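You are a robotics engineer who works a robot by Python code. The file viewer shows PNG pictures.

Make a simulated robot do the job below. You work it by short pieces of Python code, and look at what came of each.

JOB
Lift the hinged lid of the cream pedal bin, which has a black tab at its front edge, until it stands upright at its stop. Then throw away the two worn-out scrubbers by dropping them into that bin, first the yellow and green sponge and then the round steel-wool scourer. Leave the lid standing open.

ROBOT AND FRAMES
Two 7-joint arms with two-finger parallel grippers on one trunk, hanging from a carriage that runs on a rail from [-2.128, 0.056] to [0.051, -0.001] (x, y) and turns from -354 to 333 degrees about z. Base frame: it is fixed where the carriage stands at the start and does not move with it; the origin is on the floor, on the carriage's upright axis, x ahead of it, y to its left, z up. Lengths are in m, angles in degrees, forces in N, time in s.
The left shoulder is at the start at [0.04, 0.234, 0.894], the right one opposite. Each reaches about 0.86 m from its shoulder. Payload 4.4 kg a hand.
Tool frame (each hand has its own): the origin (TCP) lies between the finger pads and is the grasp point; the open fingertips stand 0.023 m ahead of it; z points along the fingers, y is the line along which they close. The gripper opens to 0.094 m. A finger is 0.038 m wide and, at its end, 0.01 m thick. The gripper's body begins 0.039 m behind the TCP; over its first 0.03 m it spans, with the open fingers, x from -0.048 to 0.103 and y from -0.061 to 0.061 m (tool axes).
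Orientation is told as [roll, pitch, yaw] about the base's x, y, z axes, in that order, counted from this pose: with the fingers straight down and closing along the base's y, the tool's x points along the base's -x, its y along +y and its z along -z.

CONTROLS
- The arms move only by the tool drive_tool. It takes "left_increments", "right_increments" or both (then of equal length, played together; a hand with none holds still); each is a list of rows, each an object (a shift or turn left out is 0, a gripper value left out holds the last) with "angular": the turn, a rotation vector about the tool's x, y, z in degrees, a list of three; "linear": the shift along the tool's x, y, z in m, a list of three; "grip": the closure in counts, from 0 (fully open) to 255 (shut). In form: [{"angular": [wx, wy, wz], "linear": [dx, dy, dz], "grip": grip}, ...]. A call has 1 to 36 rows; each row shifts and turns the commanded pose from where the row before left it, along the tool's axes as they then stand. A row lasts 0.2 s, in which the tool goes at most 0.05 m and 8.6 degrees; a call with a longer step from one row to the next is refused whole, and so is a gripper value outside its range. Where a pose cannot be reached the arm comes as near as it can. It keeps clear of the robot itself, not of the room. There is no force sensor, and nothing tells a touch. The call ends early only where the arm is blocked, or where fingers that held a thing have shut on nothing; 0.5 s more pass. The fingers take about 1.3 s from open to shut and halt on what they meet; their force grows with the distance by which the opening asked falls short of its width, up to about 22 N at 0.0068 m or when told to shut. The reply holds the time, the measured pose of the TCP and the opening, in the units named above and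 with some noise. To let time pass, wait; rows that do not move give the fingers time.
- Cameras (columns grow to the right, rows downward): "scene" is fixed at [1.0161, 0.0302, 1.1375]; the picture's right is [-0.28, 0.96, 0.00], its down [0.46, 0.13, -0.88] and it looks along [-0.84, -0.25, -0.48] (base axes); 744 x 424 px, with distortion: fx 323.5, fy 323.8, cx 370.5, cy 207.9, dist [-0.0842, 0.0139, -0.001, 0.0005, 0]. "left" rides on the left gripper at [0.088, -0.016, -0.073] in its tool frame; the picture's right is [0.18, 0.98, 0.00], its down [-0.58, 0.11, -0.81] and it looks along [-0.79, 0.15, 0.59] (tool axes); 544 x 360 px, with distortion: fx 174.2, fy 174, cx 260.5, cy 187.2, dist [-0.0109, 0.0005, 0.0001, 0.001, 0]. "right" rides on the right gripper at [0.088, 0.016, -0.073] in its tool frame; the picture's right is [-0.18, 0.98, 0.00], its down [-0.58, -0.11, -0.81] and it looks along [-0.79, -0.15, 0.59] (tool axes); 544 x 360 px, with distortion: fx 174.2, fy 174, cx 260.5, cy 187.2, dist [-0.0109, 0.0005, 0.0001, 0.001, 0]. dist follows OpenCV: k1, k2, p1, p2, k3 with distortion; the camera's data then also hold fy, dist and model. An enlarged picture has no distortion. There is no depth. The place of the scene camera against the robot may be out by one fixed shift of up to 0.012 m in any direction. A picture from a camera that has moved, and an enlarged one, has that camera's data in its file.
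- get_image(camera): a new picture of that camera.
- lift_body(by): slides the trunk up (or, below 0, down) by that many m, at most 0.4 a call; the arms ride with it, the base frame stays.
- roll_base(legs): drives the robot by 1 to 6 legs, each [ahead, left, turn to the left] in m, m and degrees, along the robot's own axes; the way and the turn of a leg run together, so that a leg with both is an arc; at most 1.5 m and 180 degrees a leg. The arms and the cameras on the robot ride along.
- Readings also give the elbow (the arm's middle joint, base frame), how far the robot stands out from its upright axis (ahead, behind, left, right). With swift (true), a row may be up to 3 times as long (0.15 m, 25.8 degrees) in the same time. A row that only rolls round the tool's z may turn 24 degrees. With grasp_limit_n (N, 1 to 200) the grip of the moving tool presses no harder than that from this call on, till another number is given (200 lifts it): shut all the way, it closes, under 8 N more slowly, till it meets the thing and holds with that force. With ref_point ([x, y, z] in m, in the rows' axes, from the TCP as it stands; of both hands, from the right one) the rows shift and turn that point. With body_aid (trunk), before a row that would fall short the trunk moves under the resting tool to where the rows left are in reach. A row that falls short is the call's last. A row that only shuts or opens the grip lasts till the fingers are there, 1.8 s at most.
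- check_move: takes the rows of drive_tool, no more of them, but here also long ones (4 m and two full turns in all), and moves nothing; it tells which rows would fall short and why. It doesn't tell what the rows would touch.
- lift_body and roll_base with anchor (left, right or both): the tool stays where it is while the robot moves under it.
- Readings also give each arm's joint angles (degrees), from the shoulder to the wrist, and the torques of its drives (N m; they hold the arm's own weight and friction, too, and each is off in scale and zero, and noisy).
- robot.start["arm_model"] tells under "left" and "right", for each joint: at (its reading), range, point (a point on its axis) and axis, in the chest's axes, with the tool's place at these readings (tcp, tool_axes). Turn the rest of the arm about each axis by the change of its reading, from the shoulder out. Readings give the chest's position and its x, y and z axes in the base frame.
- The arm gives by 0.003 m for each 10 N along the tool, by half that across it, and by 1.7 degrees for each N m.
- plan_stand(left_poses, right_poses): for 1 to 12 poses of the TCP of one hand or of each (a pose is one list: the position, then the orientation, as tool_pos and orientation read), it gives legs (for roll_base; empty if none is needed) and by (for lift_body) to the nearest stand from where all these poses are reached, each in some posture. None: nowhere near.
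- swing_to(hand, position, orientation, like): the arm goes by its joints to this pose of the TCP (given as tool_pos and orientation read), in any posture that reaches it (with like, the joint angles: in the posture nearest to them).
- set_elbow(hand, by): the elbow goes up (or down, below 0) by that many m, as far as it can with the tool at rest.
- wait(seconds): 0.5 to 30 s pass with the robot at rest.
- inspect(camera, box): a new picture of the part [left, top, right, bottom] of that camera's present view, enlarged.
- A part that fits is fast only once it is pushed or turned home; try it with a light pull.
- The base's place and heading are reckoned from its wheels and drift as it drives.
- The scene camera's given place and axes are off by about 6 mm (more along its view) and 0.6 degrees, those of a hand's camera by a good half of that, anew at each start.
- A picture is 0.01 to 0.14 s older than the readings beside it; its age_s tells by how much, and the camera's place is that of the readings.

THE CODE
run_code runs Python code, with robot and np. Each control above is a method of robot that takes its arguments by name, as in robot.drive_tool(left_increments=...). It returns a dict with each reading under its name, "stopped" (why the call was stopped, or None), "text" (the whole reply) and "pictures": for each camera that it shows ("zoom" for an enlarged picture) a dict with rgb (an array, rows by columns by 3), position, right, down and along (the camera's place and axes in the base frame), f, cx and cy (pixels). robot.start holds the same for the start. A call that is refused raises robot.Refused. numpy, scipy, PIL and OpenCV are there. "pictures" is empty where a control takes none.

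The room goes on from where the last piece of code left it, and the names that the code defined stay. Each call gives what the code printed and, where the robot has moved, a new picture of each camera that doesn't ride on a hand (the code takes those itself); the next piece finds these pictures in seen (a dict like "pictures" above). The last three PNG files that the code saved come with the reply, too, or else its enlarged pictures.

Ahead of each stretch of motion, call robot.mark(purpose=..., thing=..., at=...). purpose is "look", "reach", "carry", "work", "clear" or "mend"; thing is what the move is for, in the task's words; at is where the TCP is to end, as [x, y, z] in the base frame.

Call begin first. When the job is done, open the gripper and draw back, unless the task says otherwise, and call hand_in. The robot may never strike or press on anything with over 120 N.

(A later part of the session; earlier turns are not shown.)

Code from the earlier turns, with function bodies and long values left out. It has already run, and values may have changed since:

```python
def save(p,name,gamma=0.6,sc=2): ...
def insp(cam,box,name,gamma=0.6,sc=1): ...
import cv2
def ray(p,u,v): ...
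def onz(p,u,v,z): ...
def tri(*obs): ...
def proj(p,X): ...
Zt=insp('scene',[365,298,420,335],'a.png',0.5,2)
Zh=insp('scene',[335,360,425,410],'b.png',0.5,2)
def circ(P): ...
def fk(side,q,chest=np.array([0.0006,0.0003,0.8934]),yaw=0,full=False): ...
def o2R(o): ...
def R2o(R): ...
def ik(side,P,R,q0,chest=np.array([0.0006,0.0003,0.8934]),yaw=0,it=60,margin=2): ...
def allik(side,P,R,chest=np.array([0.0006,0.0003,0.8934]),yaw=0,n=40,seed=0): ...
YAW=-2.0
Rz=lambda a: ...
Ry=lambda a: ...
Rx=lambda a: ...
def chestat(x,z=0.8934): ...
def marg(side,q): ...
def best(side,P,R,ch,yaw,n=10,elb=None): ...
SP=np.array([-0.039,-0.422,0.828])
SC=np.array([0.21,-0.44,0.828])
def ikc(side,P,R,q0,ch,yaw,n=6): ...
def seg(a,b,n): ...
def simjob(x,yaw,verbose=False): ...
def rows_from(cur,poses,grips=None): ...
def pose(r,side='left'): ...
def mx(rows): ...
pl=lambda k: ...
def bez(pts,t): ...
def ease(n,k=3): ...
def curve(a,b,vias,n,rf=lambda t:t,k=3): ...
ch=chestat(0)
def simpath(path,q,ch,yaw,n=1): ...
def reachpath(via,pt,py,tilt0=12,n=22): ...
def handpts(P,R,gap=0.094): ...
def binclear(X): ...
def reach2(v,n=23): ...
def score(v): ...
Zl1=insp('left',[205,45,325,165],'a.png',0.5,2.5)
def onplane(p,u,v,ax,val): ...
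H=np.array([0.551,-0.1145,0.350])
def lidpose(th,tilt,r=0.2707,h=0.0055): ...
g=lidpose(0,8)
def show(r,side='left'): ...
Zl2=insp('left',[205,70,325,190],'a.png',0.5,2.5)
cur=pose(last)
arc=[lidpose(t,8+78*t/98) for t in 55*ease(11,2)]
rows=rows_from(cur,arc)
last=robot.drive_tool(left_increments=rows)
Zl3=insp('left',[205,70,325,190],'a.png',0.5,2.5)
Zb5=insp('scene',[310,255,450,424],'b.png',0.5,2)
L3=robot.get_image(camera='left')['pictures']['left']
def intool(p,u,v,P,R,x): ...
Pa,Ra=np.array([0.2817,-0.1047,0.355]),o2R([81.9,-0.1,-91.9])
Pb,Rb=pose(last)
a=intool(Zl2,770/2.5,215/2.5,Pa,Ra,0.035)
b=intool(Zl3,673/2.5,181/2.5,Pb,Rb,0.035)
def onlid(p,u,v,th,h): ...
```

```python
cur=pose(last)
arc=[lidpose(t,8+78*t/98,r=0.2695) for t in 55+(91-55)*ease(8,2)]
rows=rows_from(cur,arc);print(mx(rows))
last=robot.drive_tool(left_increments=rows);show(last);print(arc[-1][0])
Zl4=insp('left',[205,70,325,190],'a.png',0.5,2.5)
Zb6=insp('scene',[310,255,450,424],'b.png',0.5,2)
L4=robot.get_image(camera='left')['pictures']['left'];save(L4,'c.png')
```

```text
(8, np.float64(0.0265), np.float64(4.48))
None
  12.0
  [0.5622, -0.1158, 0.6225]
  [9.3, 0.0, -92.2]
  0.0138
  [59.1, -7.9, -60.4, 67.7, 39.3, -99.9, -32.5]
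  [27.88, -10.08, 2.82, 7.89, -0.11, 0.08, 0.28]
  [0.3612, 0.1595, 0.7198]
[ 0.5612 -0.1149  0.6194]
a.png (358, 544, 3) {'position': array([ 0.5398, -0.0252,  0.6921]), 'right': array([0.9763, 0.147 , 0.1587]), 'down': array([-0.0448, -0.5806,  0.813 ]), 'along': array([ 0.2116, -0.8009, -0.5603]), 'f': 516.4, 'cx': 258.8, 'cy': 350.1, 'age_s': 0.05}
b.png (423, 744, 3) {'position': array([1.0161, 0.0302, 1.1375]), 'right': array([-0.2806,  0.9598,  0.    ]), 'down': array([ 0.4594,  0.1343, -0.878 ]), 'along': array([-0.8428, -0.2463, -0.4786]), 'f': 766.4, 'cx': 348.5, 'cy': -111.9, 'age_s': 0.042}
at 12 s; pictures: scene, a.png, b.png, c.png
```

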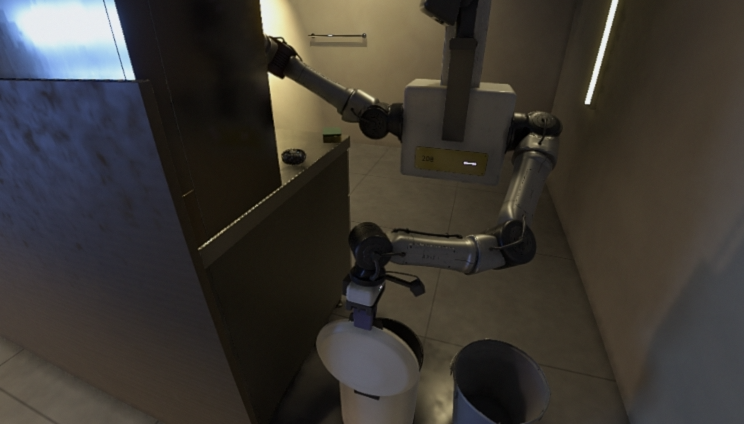

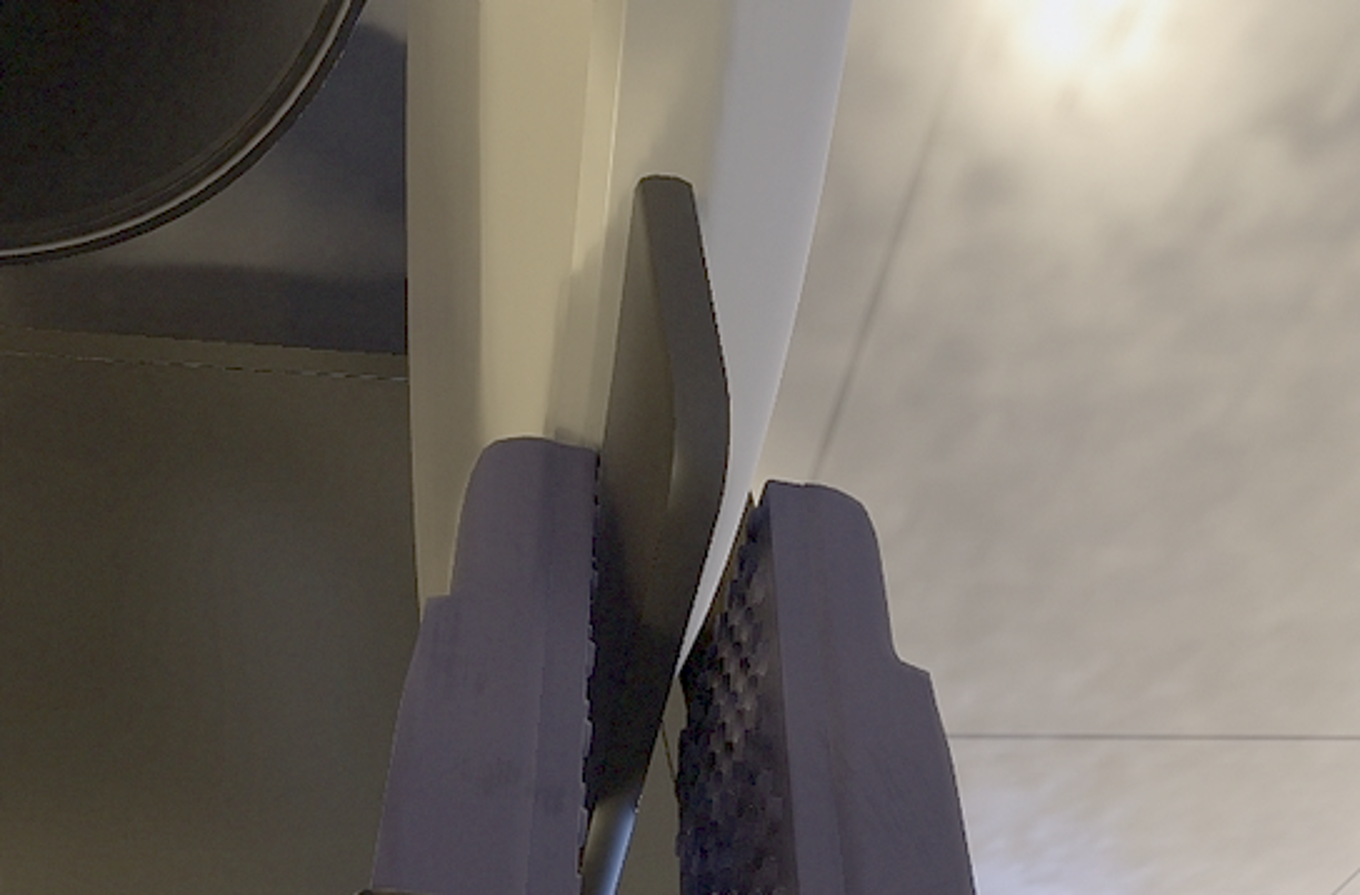

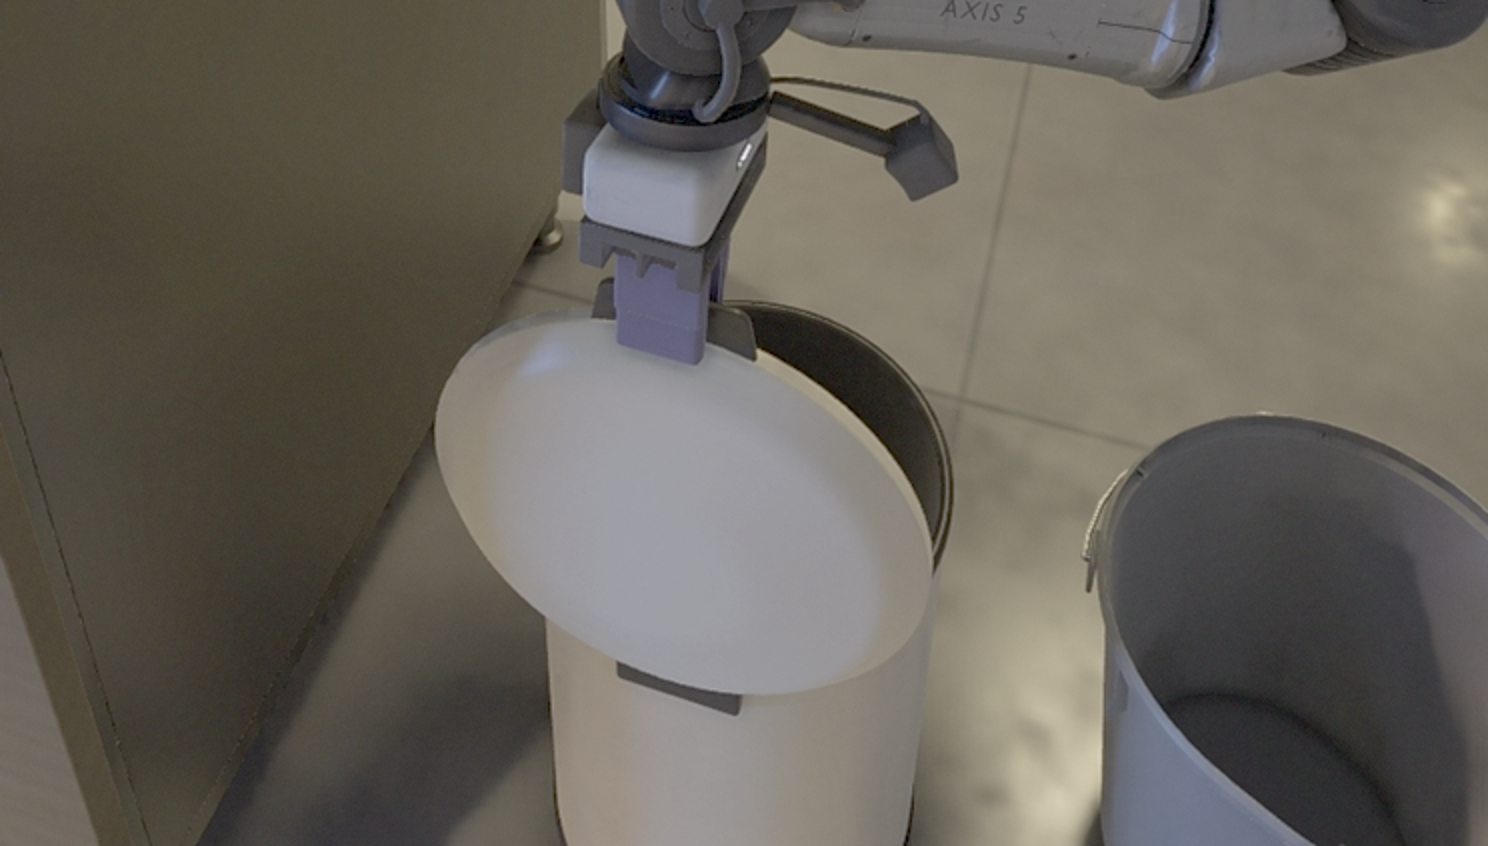

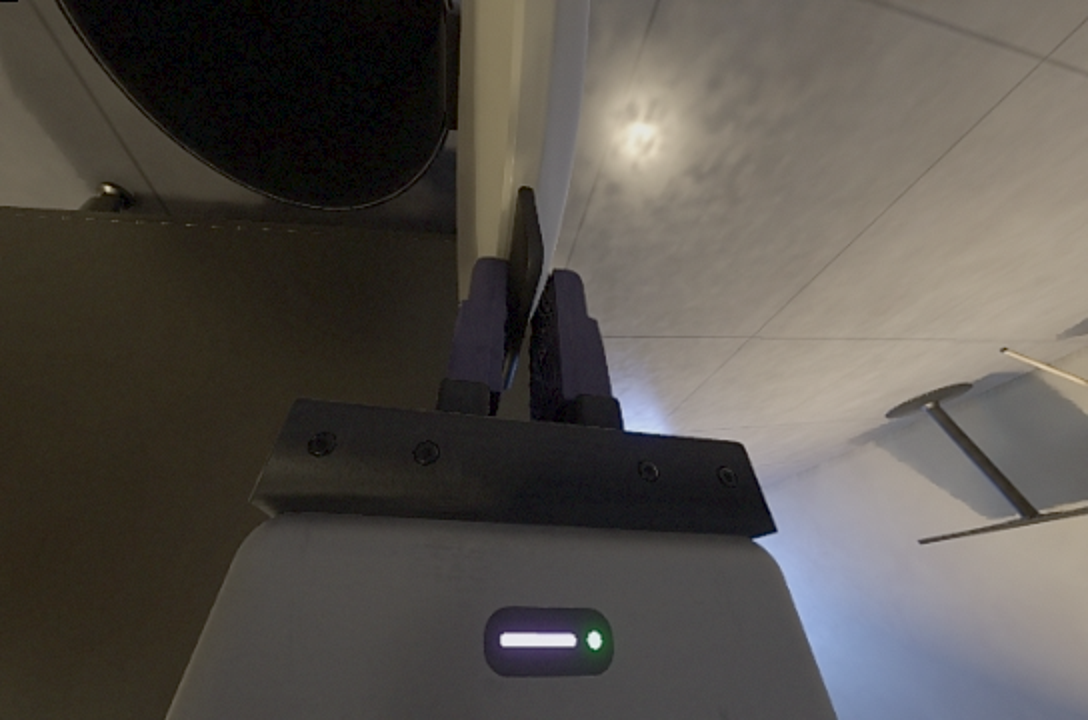

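```python
def binshift(A,B,box):
    l,t,r,b=box
    f=lambda p:cv2.GaussianBlur(cv2.cvtColor(p['rgb'],cv2.COLOR_RGB2GRAY).astype(np.float32),(0,0),1.0)
    a=f(A)[t:b,l:r];bb=f(B)[t-12:b+12,l-12:r+12]
    m=cv2.matchTemplate(cv2.resize(bb,None,fx=4,fy=4),cv2.resize(a,None,fx=4,fy=4),cv2.TM_CCOEFF_NORMED);_,v,_,loc=cv2.minMaxLoc(m);return (loc[0]/4-12,loc[1]/4-12,round(v,3))
K0=robot.inspect(camera='scene',box=[330,310,430,410])['pictures']['zoom']
rim=lambda p,pts,s:circ([onz(p,u/s,v/s,0.347) for u,v in pts])
print(rim(L4,[(57,0),(100,72),(160,137),(230,184),(330,210),(400,195),(435,160)],2),rim(L3,[(30,0),(60,68),(120,152),(200,214),(280,248),(345,254),(420,230),(465,185)],2))
cur=pose(last);print('lid',np.degrees(np.arctan2(*(lambda d:(d[2],-d[0]))(cur[0]-H))))
arc=[lidpose(t,8+78*t/98,r=0.2705) for t in (93,95,96.3)]
rows=rows_from(cur,arc);print(mx(rows))
last=robot.drive_tool(left_increments=rows);show(last);print(arc[-1][0])
Zl5=insp('left',[205,70,325,190],'a.png',0.5,2.5)
K1=insp('scene',[330,310,430,410],'c.png',0.5,2);save(K0,'b.png',0.5,2)
L5=robot.get_image(camera='left')['pictures']['left']
```

```text
(array([ 0.4351, -0.1099]), np.float64(0.12069789915487214), np.float64(0.0019344761761474275)) (array([ 0.4368, -0.1072]), np.float64(0.12288121915965868), np.float64(0.0008128120174287974))
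lid 92.3535844074712
(3, np.float64(0.0094), np.float64(1.59))
None
  13.1
  [0.5848, -0.1165, 0.6222]
  [5.1, -0.2, -92.1]
  0.0149
  [62.0, -10.8, -58.6, 57.2, 42.1, -98.3, -37.5]
  [26.03, -6.0, 2.26, 4.61, -0.89, 0.66, 0.25]
  [0.3691, 0.1374, 0.7407]
[ 0.5861 -0.1157  0.6183]
a.png (358, 544, 3) {'position': array([ 0.5665, -0.0248,  0.6918]), 'right': array([0.9853, 0.1472, 0.0877]), 'down': array([ 0.0144, -0.5814,  0.8135]), 'along': array([ 0.1708, -0.8002, -0.5749]), 'f': 516.4, 'cx': 258.8, 'cy': 350.1, 'age_s': 0.048}
c.png (423, 744, 3) {'position': array([1.0161, 0.0302, 1.1375]), 'right': array([-0.2806,  0.9598,  0.    ]), 'down': array([ 0.4594,  0.1343, -0.878 ]), 'along': array([-0.8428, -0.2463, -0.4786]), 'f': 1282.7, 'cx': 333.1, 'cy': -408.5, 'age_s': 0.074}
at 13 s; pictures: scene, a.png, c.png, b.png
```

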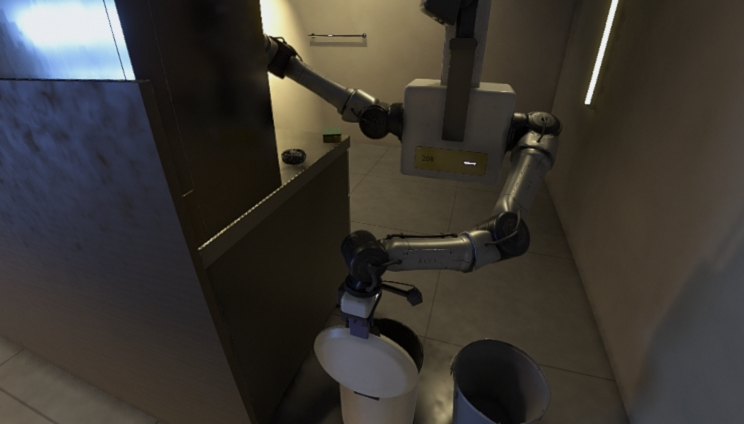

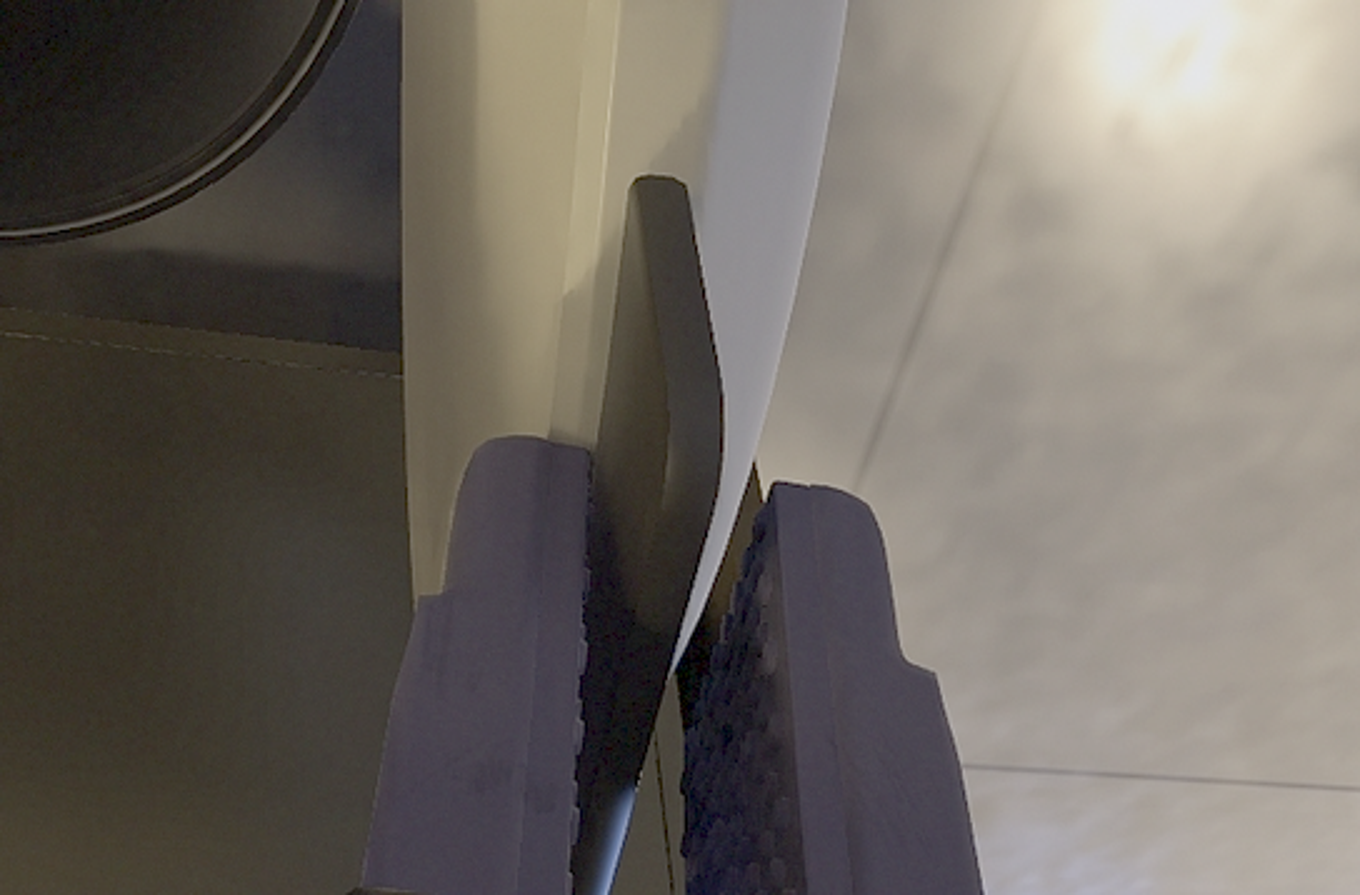

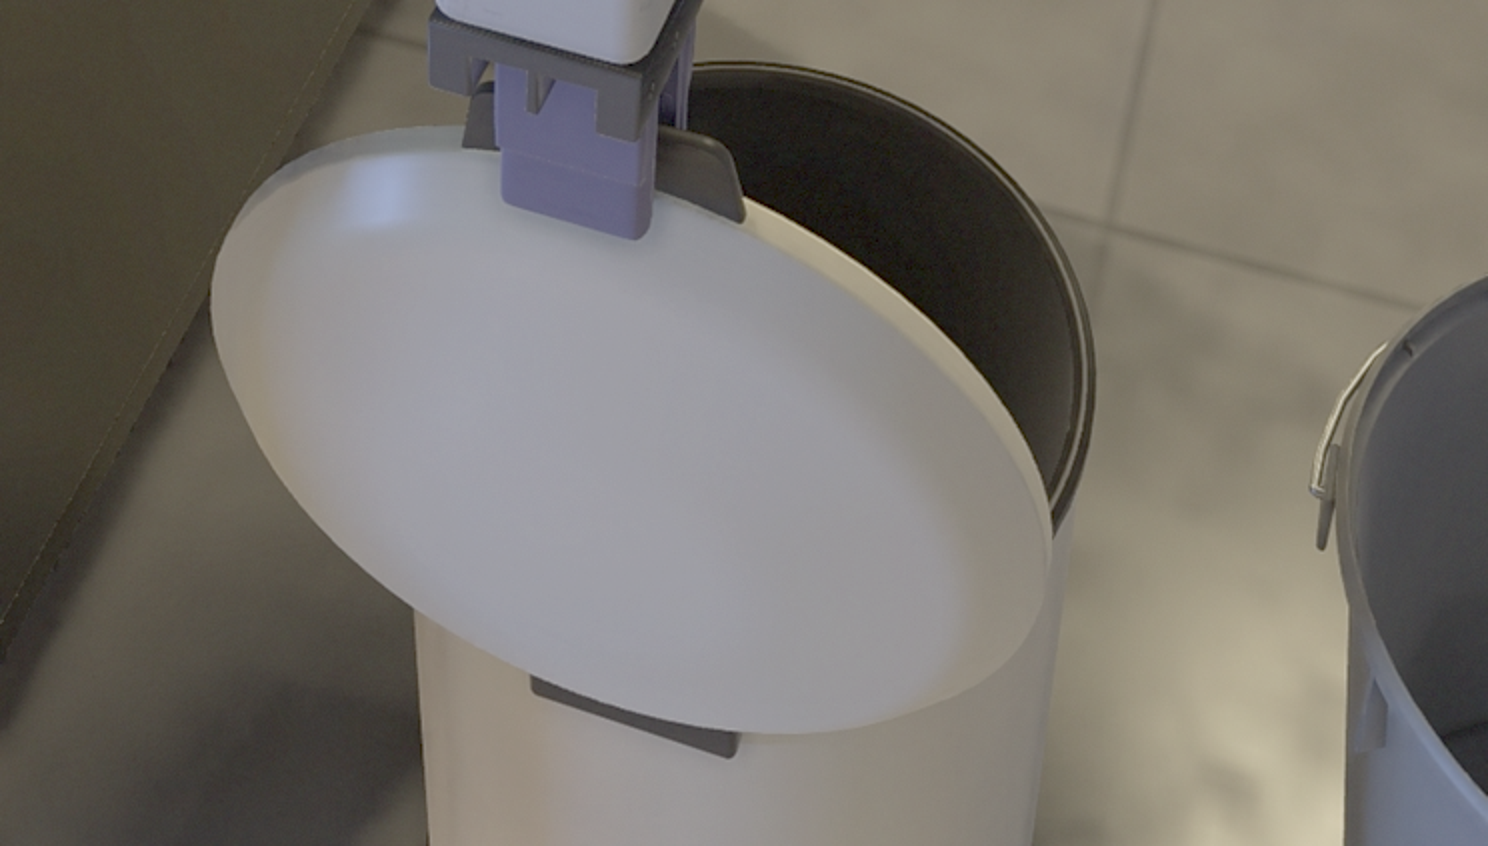

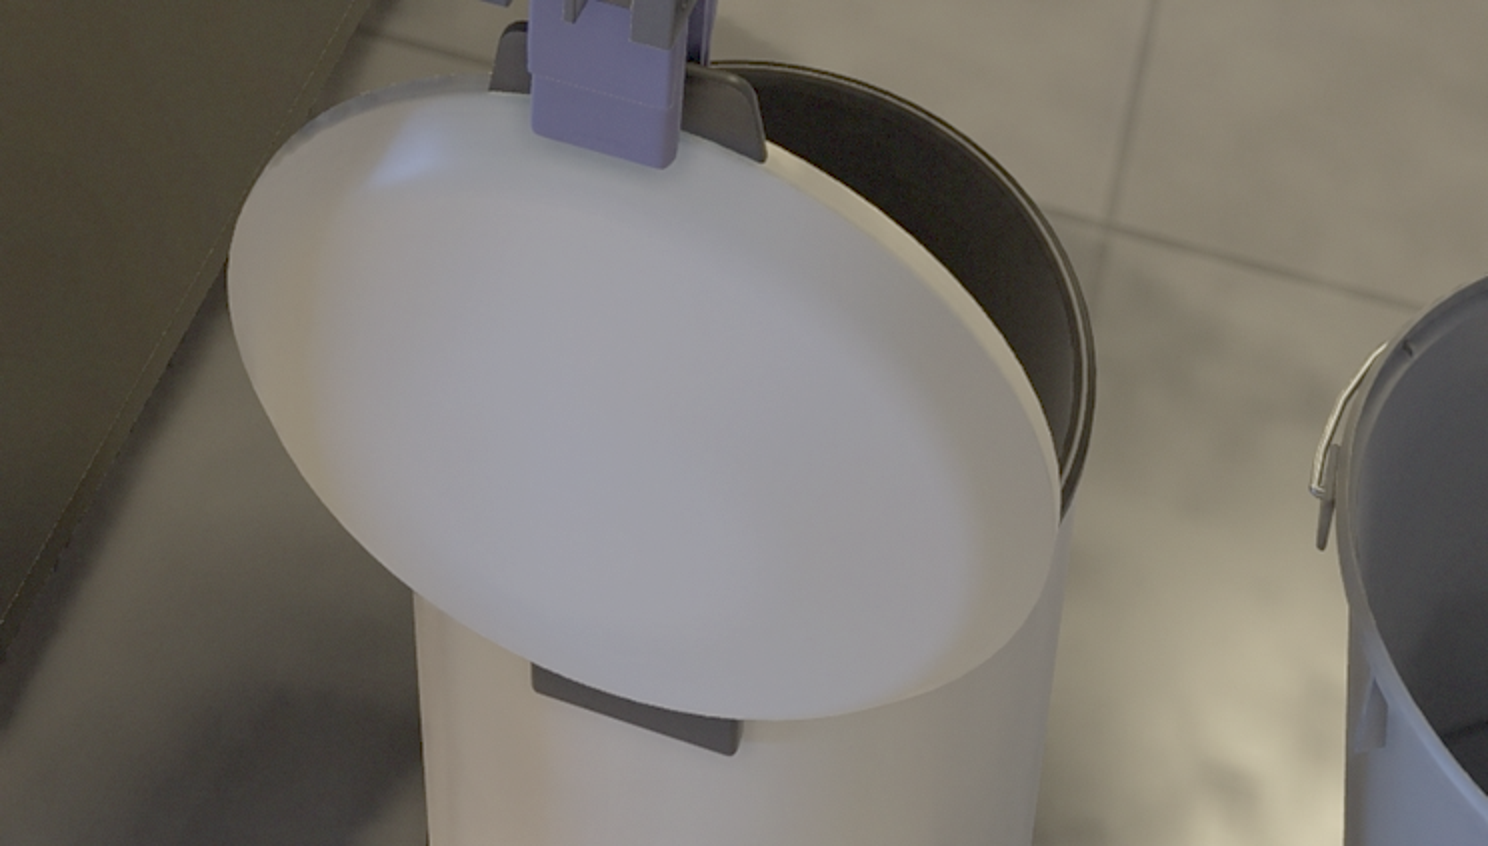

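```python
q=np.array(last['left_joint angles']);p,Rt,pts,axs=fk('left',q,ch,0,True);Jv=np.cross(axs,p+Rt[:,2]*0.02-pts)
dt=np.array(last['left_joint torques'])-np.array([27.88,-10.08,2.82,7.89,-0.11,0.08,0.28])
print('force',np.linalg.lstsq(Jv,dt,rcond=None)[0],binshift(K0,K1,(340,365,385,390)))
cur=pose(last)
for X,Y in [(-0.19,-52),(-0.22,-50),(-0.22,-55)]:
    c2=chestat(X);tp=Rz(-Y)@(np.array([-0.03,-0.41,0.94])-c2)+ch;tgt=(tp,o2R([0,0,-157-Y]))
    up=(cur[0]-0.03*cur[1][:,2]+[-0.002,0,0],cur[1])
    path=[(cur[0]+[-0.002,0,0],cur[1])]+seg(cur,up,2)+curve(up,tgt,[up[0]+[-0.015,0,0.12]],10,k=1.5)
    ms,qq=simpath(path,q,ch,0,1);print(X,Y,tp,ms,qq.round(0),robot.check_move(left_increments=rows_from(cur,path))['text'])
    a=fk('left',qq,c2,Y);sp=(SP,o2R([0,0,-157]));dr=(np.array([0.425,-0.11,0.40]),o2R([0,0,-92]));sc=(SC,o2R([0,0,-92]))
    for nm,pp in [('sp',seg(a,sp,4)),('dr',curve(sp,dr,[SP+[0,0.03,0.2],[0.42,-0.11,0.9]],24)),('sc',curve(dr,sc,[[0.4,-0.11,0.95],SC+[0,0.03,0.25]],22)),('dr',curve(sc,dr,[SC+[0,0.03,0.25],[0.4,-0.11,0.95]],22))]:
        ms,qq=simpath(pp,qq,c2,Y,1);print('   ',nm,ms,qq.round(0),fk('left',qq,c2,Y,True)[2][3].round(2))
```

```text
force [ 7.9403  0.7078 -7.8099] (-0.5, 1.25, 0.998)
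-0.19 -52 [ 0.4257 -0.1293  0.94  ] [13, 13, 14, 13, 9, 5, 3, 3, 3, 3, 3, 3, 3] [ 101.   -5.  -68.   82.   99. -112.  -14.] every row is in reach
    sp [6, 9, 12, 15] [  95.   -4.  -80.   87.   95. -100.  -13.] [ 0.2  -0.21  0.93]
    dr [15, 15, 14, 13, 13, 13, 14, 15, 16, 18, 20, 22, 24, 27, 28, 31, 34, 37, 41, 41, 40, 40, 40, 41] [  63.   55. -106.   82.   77.  -50.   -6.] [0.38 0.13 0.78]
    sc [41, 42, 43, 44, 42, 38, 36, 31, 27, 23, 19, 17, 15, 14, 13, 13, 15, 17, 21, 24, 26, 27] [ 107.   15. -101.   74.  107.  -88.   17.] [ 0.29 -0.12  0.99]
    dr [26, 25, 22, 19, 18, 18, 19, 21, 23, 25, 28, 31, 33, 32, 31, 30, 29, 29, 29, 30, 31, 31] [  68.   54. -116.   82.   81.  -46.   -5.] [0.38 0.12 0.79]
-0.22 -50 [ 0.4408 -0.1216  0.94  ] [13, 13, 14, 13, 9, 6, 3, 3, 3, 3, 3, 3, 3] [ 101.   -4.  -68.   81.   98. -112.  -18.] every row is in reach
    sp [6, 9, 12, 15] [  95.   -3.  -80.   86.   94. -100.  -17.] [ 0.18 -0.19  0.93]
    dr [15, 15, 13, 13, 13, 13, 14, 15, 16, 18, 20, 22, 24, 27, 31, 35, 39, 43, 42, 42, 41, 41, 42, 42] [  63.   51. -105.   74.   82.  -51.  -15.] [0.34 0.13 0.77]
    sc [42, 43, 43, 44, 46, 41, 36, 32, 27, 23, 20, 17, 15, 14, 14, 14, 15, 17, 20, 24, 26, 27] [ 106.   13. -102.   68.  108.  -88.   11.] [ 0.26 -0.12  0.99]
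    dr [26, 24, 21, 19, 18, 18, 19, 21, 23, 26, 28, 32, 33, 32, 31, 31, 30, 30, 31, 31, 32, 33] [  68.   50. -114.   74.   86.  -47.  -14.] [0.34 0.12 0.78]
-0.22 -55 [ 0.4498 -0.0827  0.94  ] [13, 13, 14, 13, 9, 6, 3, 3, 3, 3, 3, 3, 3] [ 101.    2.  -69.   85.  100. -112.  -14.] every row is in reach
    sp [6, 9, 12, 15] [  95.    3.  -80.   90.   95. -100.  -14.] [ 0.2  -0.21  0.93]
    dr [15, 15, 14, 13, 13, 13, 14, 15, 16, 17, 19, 21, 23, 26, 30, 34, 37, 40, 41, 40, 39, 39, 40, 40] [  63.   58. -107.   78.   82.  -48.  -12.] [0.35 0.12 0.78]
    sc [40, 41, 42, 43, 45, 42, 37, 31, 27, 22, 18, 16, 14, 12, 12, 12, 13, 16, 20, 23, 25, 26] [ 106.   20. -102.   74.  106.  -89.   15.] [ 0.28 -0.12  0.99]
    dr [26, 24, 21, 18, 17, 17, 18, 19, 21, 24, 26, 30, 33, 31, 30, 29, 29, 29, 29, 29, 30, 31] [  68.   57. -116.   78.   85.  -45.  -11.] [0.36 0.11 0.8 ]
at 13 s; pictures: scene
```

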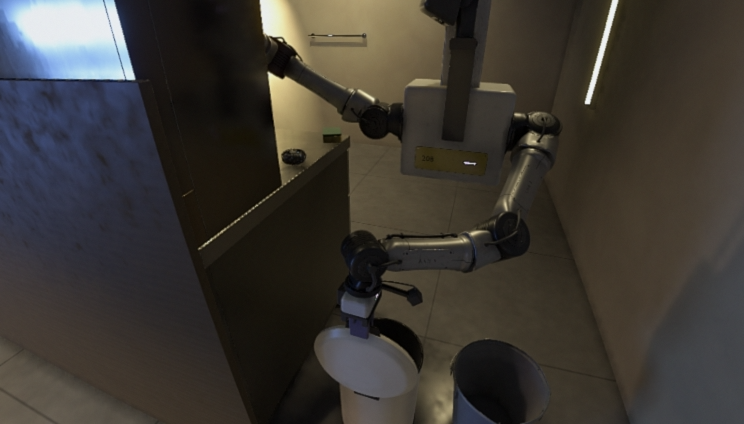

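```python
X,Y=-0.20,-53
c2=chestat(X);tp=Rz(-Y)@(np.array([-0.035,-0.417,0.925])-c2)+ch;tgt=(tp,o2R([0,0,-157-Y]))
b0=(cur[0]+[-0.003,0,0],cur[1]);up=(b0[0]-0.032*cur[1][:,2],cur[1])
path=[(cur[0]+[-0.002,0,0],cur[1]),b0,(b0[0]-0.011*cur[1][:,2],cur[1]),up]+curve(up,tgt,[up[0]+[-0.015,0,0.12]],9,k=1.5)
rows=rows_from(cur,path,[0]*len(path));print(mx(rows));t=robot.check_move(left_increments=rows)['text'];print(t)
assert t.startswith('every')
robot.mark(purpose='clear',thing="lid of the cream pedal bin",at=[float(x) for x in tp])
last=robot.drive_tool(left_increments=rows);show(last);print(tp)
K2=insp('scene',[330,310,430,410],'a.png',0.5,2)
L6=robot.get_image(camera='left')['pictures']['left'];save(L6,'b.png')
```

```text
(13, np.float64(0.0391), np.float64(1.63))
every row is in reach
None
  16.1
  [0.4361, -0.1238, 0.919]
  [0.3, 0.6, -103.8]
  0.0938
  [107.1, -1.8, -79.7, 83.4, 105.7, -101.6, -15.4]
  [28.23, 1.45, 5.63, -0.83, -0.1, -0.29, 0.28]
  [0.3932, 0.1939, 1.0095]
[ 0.4367 -0.1222  0.925 ]
a.png (423, 744, 3) {'position': array([1.0161, 0.0302, 1.1375]), 'right': array([-0.2806,  0.9598,  0.    ]), 'down': array([ 0.4594,  0.1343, -0.878 ]), 'along': array([-0.8428, -0.2463, -0.4786]), 'f': 1282.7, 'cx': 333.1, 'cy': -408.5, 'age_s': 0.07}
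at 16 s; pictures: scene, a.png, b.png
```

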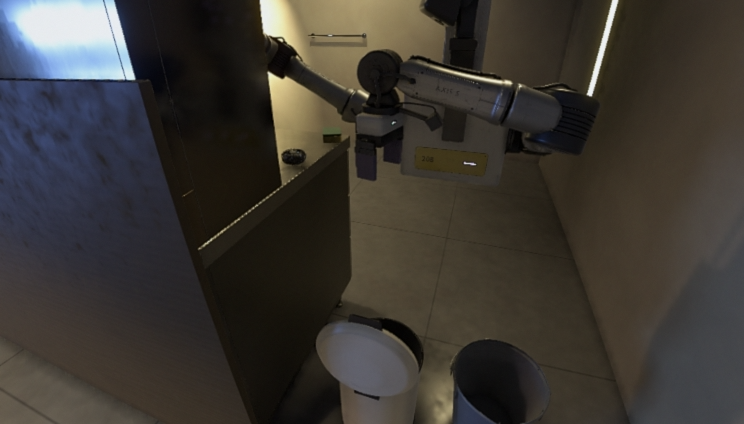

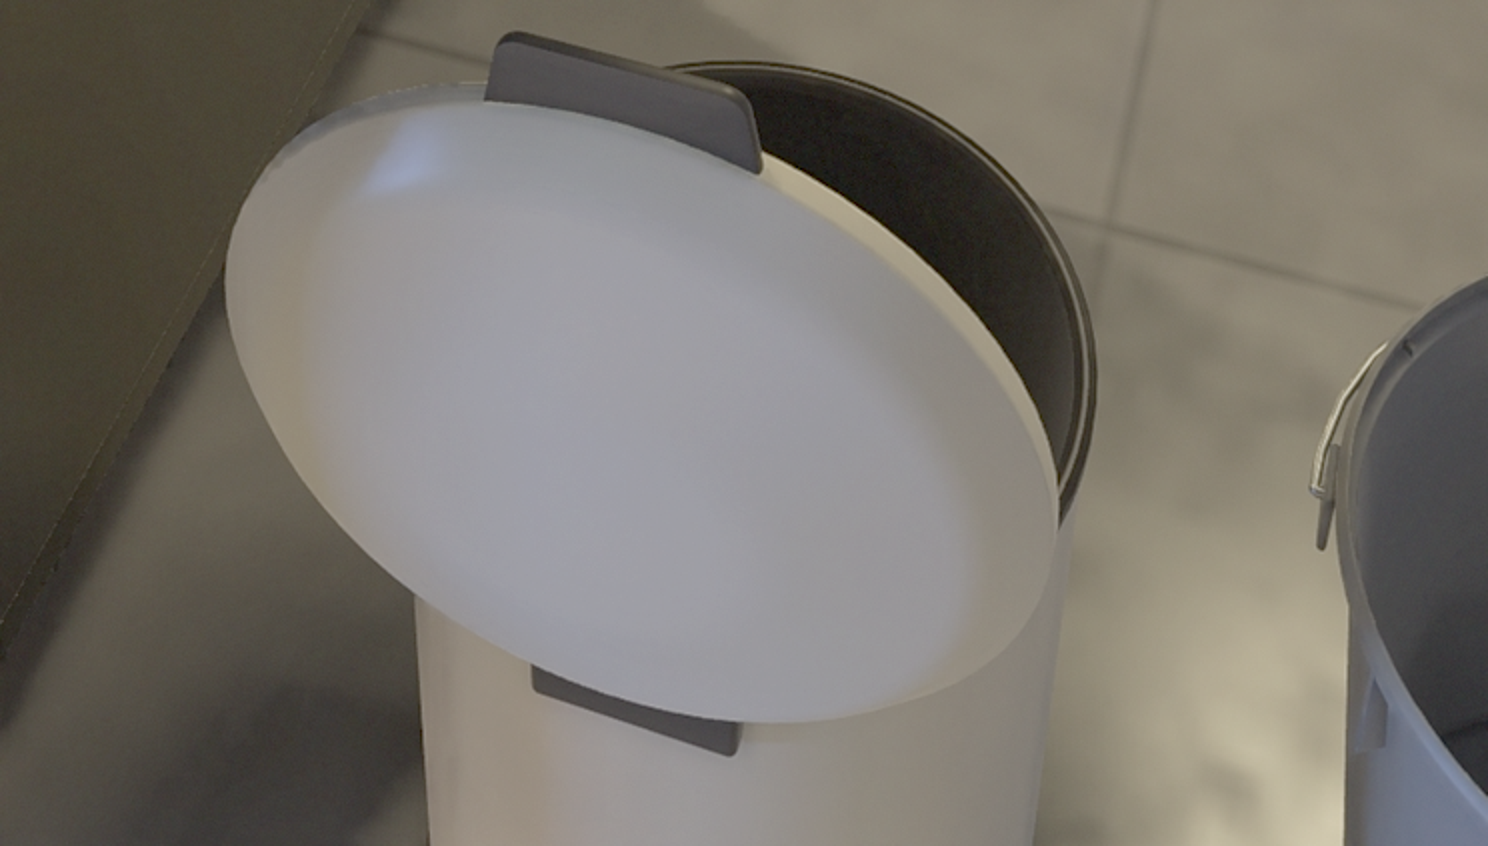

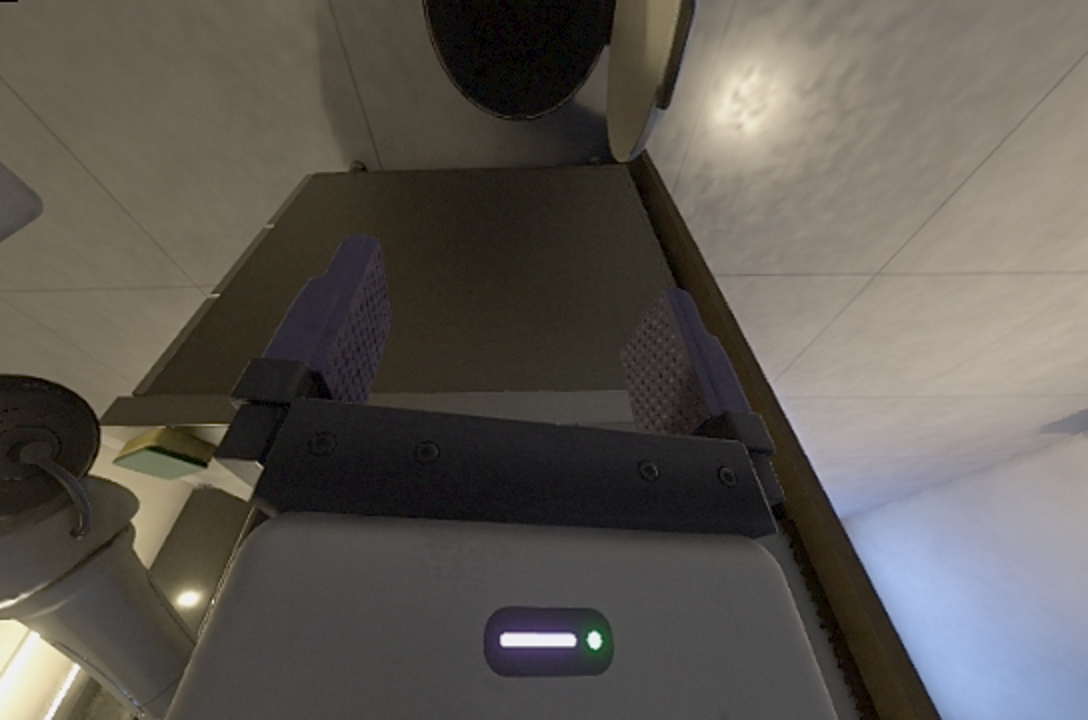

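```python
robot.mark(purpose='reach',thing="yellow and green sponge",at=[float(x) for x in SP])
last=robot.roll_base(legs=[[-0.20,0.0052,0],[0,0,-53]]);print(last['text'])
L7=robot.get_image(camera='left')['pictures']['left'];save(L7,'a.png')
Zs3=insp('scene',[275,80,385,175],'b.png',0.6,2)
```

```text
time_s: 20.2
left_tool_pos: [-0.0361, -0.4156, 0.9174]
left_orientation: [0.3, 0.6, -156.6]
left_finger_gap: 0.0938
left_joint angles: [107.0, -1.8, -79.7, 83.5, 105.7, -101.6, -15.3]
left_joint torques: [28.0, 1.75, 5.97, -0.58, -0.09, -0.2, 0.27]
left_elbow: [0.1918, -0.1947, 1.0106]
right_tool_pos: [-0.3917, -0.585, 1.0281]
right_orientation: [-0.1, 0.0, -52.9]
right_finger_gap: 0.0942
right_joint angles: [4.5, 116.6, 19.3, 96.9, 120.8, -108.2, 15.5]
right_joint torques: [4.31, 16.17, 6.07, -3.48, 0.23, -0.07, 0.08]
right_elbow: [-0.6197, -0.3793, 1.0724]
trunk travel left (down, up): [-0.031, 0.739]
robot x, y, heading: [-0.2014, 0.006, -52.5]
stands out: [0.499, 0.094, 0.294, 0.64]
chest position: [-0.201, 0.0047, 0.8939]
chest axes: [[0.6041, -0.7969, 0.0002], [0.7969, 0.6041, 0.0002], [-0.0003, 0.0, 1.0]]
b.png (423, 744, 3) {'position': array([1.0161, 0.0302, 1.1375]), 'right': array([-0.2806,  0.9598,  0.    ]), 'down': array([ 0.4594,  0.1343, -0.878 ]), 'along': array([-0.8428, -0.2463, -0.4786]), 'f': 1405.3, 'cx': 551.6, 'cy': 565.9, 'age_s': 0.061}
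at 20 s; pictures: scene, a.png, b.png
```

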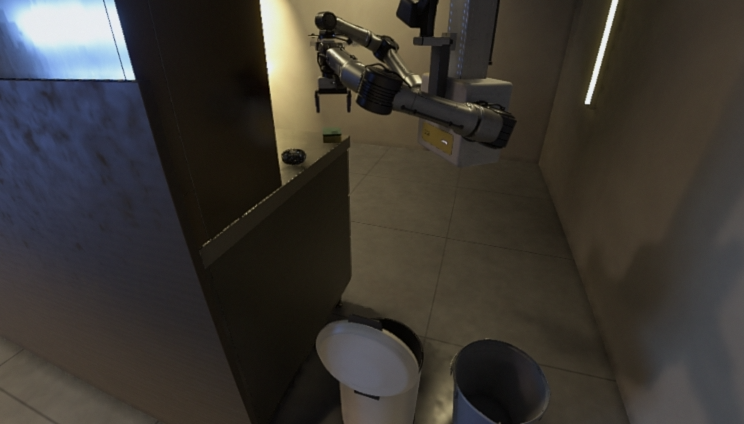

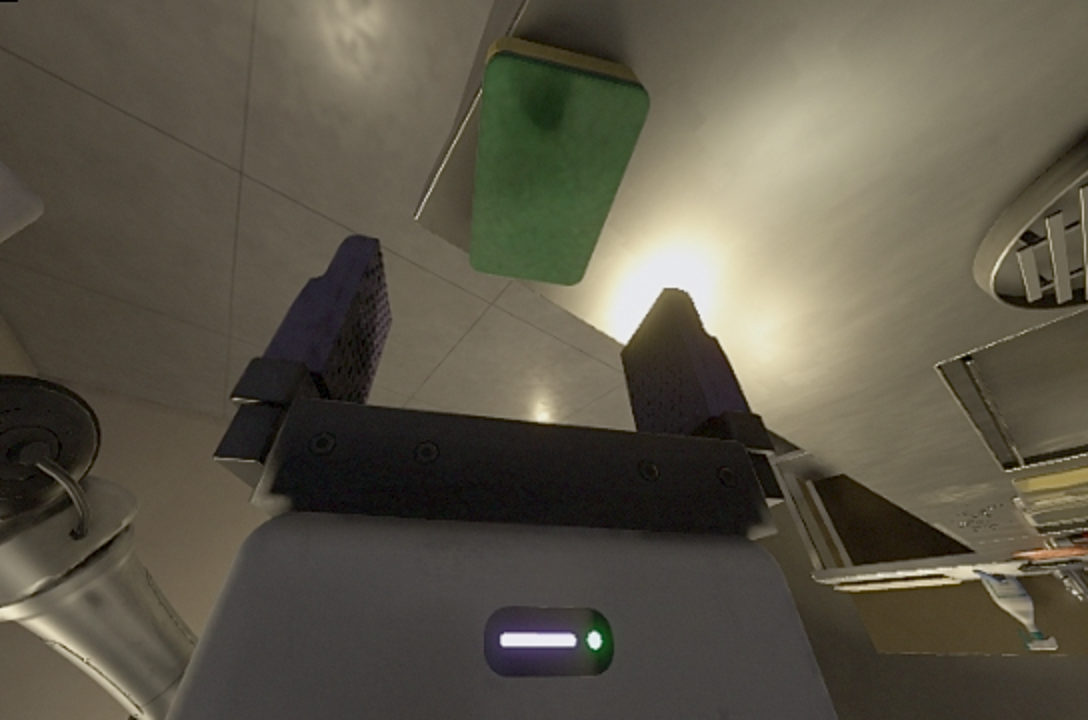

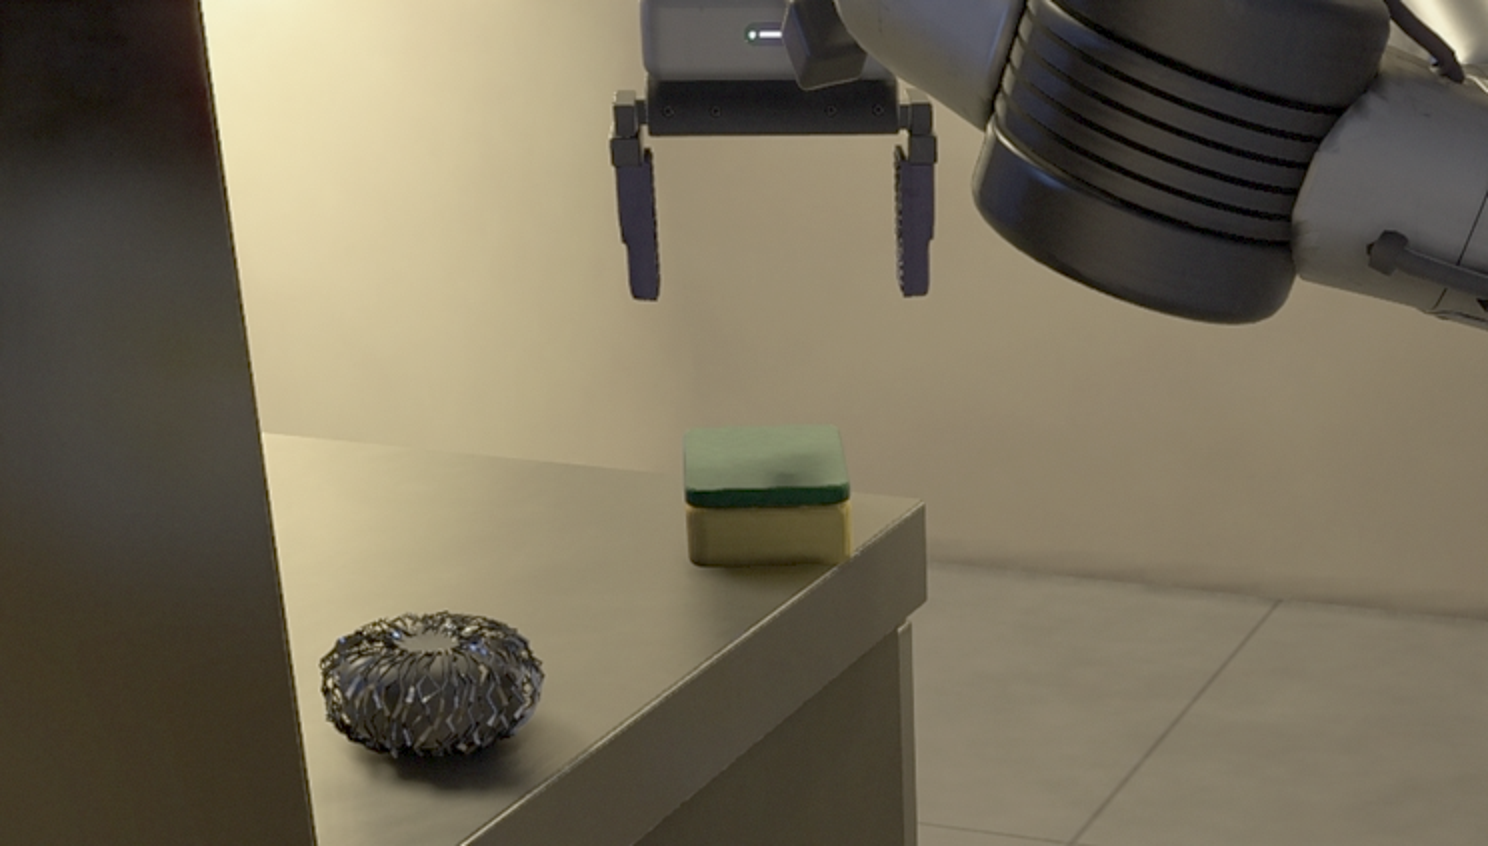

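```python
cl=[(654,86),(486,48),(469,269),(581,288)];cs=[(685,491),(850,486),(838,425),(684,429)]
T=[tri((L7,a[0]/2,a[1]/2),(Zs3,b[0]/2,b[1]/2)) for a,b in zip(cl,cs)]
for t in T: print(t)
print('corner',tri((L7,415/2,219/2),(Zs3,924/2,501/2)))
zt=np.mean([t[0][2] for t in T]);C=np.array([onz(L7,u/2,v/2,zt) for u,v in cl]);print(C,C.mean(0))
d=(C[0]+C[1]-C[2]-C[3])/2;print(np.linalg.norm(d),np.degrees(np.arctan2(d[1],d[0])),np.linalg.norm(C[0]-C[1]))
```

```text
(array([ 0.0328, -0.4259,  0.8354]), [0.0004, 0.0004])
(array([ 0.0072, -0.3696,  0.8346]), [0.0022, 0.0022])
(array([-0.074 , -0.4057,  0.8357]), [0.0021, 0.0021])
(array([-0.0493, -0.4634,  0.8366]), [0.0015, 0.0015])
corner (array([-0.0845, -0.3731,  0.8027]), [0.0027, 0.0027])
[[ 0.0329 -0.4263  0.8356]
 [ 0.0082 -0.3716  0.8356]
 [-0.0733 -0.4076  0.8356]
 [-0.0498 -0.4658  0.8356]] [-0.0205 -0.4179  0.8356]
0.09037504832162693 24.689612667374593 0.059969339960322554
at 20 s; pictures: none, as the robot has not moved
```

```python
cur=pose(last);SP=np.array([-0.0205,-0.417,0.8325]);sp=(SP,o2R([0,0,-155.5]))
rows=rows_from(cur,curve(cur,sp,[SP+[0,0,0.04]],4,k=2))+[{'grip':255}]
robot.mark(purpose='reach',thing="yellow and green sponge",at=[float(x) for x in SP])
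last=robot.drive_tool(left_increments=rows,grasp_limit_n=10);show(last)
L8=robot.get_image(camera='left')['pictures']['left'];save(L8,'a.png')
Zs4=insp('scene',[275,80,385,175],'b.png',0.6,2)
c2=np.array(last['chest position']);Y=-52.8
def boxd(X,lo,hi): return float(np.linalg.norm(np.maximum(np.maximum(np.array(lo)-X,X-np.array(hi)),0),axis=1).min())
OBS={'counter':([-0.09,-1.5,0],[0.66,-0.372,0.805]),'tower':([0.365,-1.0,0.8],[0.7,-0.385,1.6]),'lid':([0.535,-0.24,0.34],[0.59,0.012,0.62]),'scourer':([0.18,-0.475,0.8],[0.26,-0.395,0.84])}
def clear(path,obj=None):
    out={}
    for k,(lo_,hi_) in OBS.items():
        out[k]=[round(boxd(np.r_[handpts(P,R),P+np.array(obj)@R.T] if obj is not None else handpts(P,R),lo_,hi_),2) for P,R in path]
    return out
cur=pose(last);dr=(np.array([0.425,-0.11,0.385]),o2R([0,0,-110]))
path=curve(cur,dr,[cur[0]+[0,0.03,0.16],[0.30,-0.11,0.92],[0.425,-0.11,0.70]],21,k=2.5)
rows=rows_from(cur,path);print(mx(rows),robot.check_move(left_increments=rows)['text'],simpath(path,last['left_joint angles'],c2,Y))
for k,v in clear(path,[[x,y,0.03] for x in(-.047,.047) for y in(-.03,.03)]).items():print(k,v)
print(np.array([p for p,_ in path]))
```

```text
None
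  24.2
  [-0.0216, -0.4176, 0.8324]
  [0.2, -0.1, -155.5]
  0.0545
  [99.6, 1.2, -84.9, 89.5, 99.5, -95.2, -13.6]
  [30.16, -0.04, 5.58, -0.5, -0.13, -0.21, 0.21]
  [0.215, -0.1918, 0.9579]
b.png (423, 744, 3) {'position': array([1.0161, 0.0302, 1.1375]), 'right': array([-0.2806,  0.9598,  0.    ]), 'down': array([ 0.4594,  0.1343, -0.878 ]), 'along': array([-0.8428, -0.2463, -0.4786]), 'f': 1405.3, 'cx': 551.6, 'cy': 565.9, 'age_s': 0.075}
(21, np.float64(0.0485), np.float64(2.4)) every row is in reach ([20, 19, 18, 18, 18, 19, 19, 20, 21, 22, 24, 25, 28, 31, 35, 39, 38, 37, 37, 37, 38], array([  62.9585,   54.0809, -109.353 ,   77.5832,   80.3177,  -46.7702,
        -27.0022]))
counter [0.01, 0.04, 0.06, 0.07, 0.08, 0.08, 0.09, 0.1, 0.12, 0.13, 0.14, 0.15, 0.16, 0.17, 0.18, 0.19, 0.19, 0.19, 0.19, 0.2, 0.2]
tower [0.27, 0.26, 0.23, 0.2, 0.18, 0.17, 0.17, 0.17, 0.16, 0.15, 0.16, 0.16, 0.18, 0.19, 0.21, 0.23, 0.27, 0.3, 0.34, 0.37, 0.38]
lid [0.54, 0.54, 0.53, 0.5, 0.47, 0.43, 0.4, 0.36, 0.31, 0.27, 0.23, 0.18, 0.14, 0.1, 0.06, 0.03, 0.02, 0.02, 0.02, 0.02, 0.02]
scourer [0.09, 0.1, 0.11, 0.09, 0.08, 0.08, 0.09, 0.11, 0.13, 0.14, 0.17, 0.19, 0.22, 0.24, 0.27, 0.3, 0.32, 0.36, 0.39, 0.41, 0.42]
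[[-0.0207 -0.4143  0.8455]
 [-0.0111 -0.4005  0.8736]
 [ 0.017  -0.3711  0.8991]
 [ 0.0519 -0.3391  0.9093]
 [ 0.0889 -0.3079  0.9094]
 [ 0.1264 -0.2781  0.9021]
 [ 0.1637 -0.2501  0.8888]
 [ 0.2002 -0.2242  0.8702]
 [ 0.2354 -0.2007  0.8466]
 [ 0.2688 -0.1797  0.8184]
 [ 0.2998 -0.1616  0.7858]
 [ 0.3279 -0.1465  0.7493]
 [ 0.3526 -0.1344  0.7094]
 [ 0.3735 -0.1252  0.6667]
 [ 0.3906 -0.1186  0.6218]
 [ 0.404  -0.1143  0.5754]
 [ 0.4138 -0.1118  0.5279]
 [ 0.4203 -0.1105  0.4799]
 [ 0.4239 -0.1101  0.4316]
 [ 0.4249 -0.11    0.3986]
 [ 0.425  -0.11    0.385 ]]
at 24 s; pictures: scene, a.png, b.png
```

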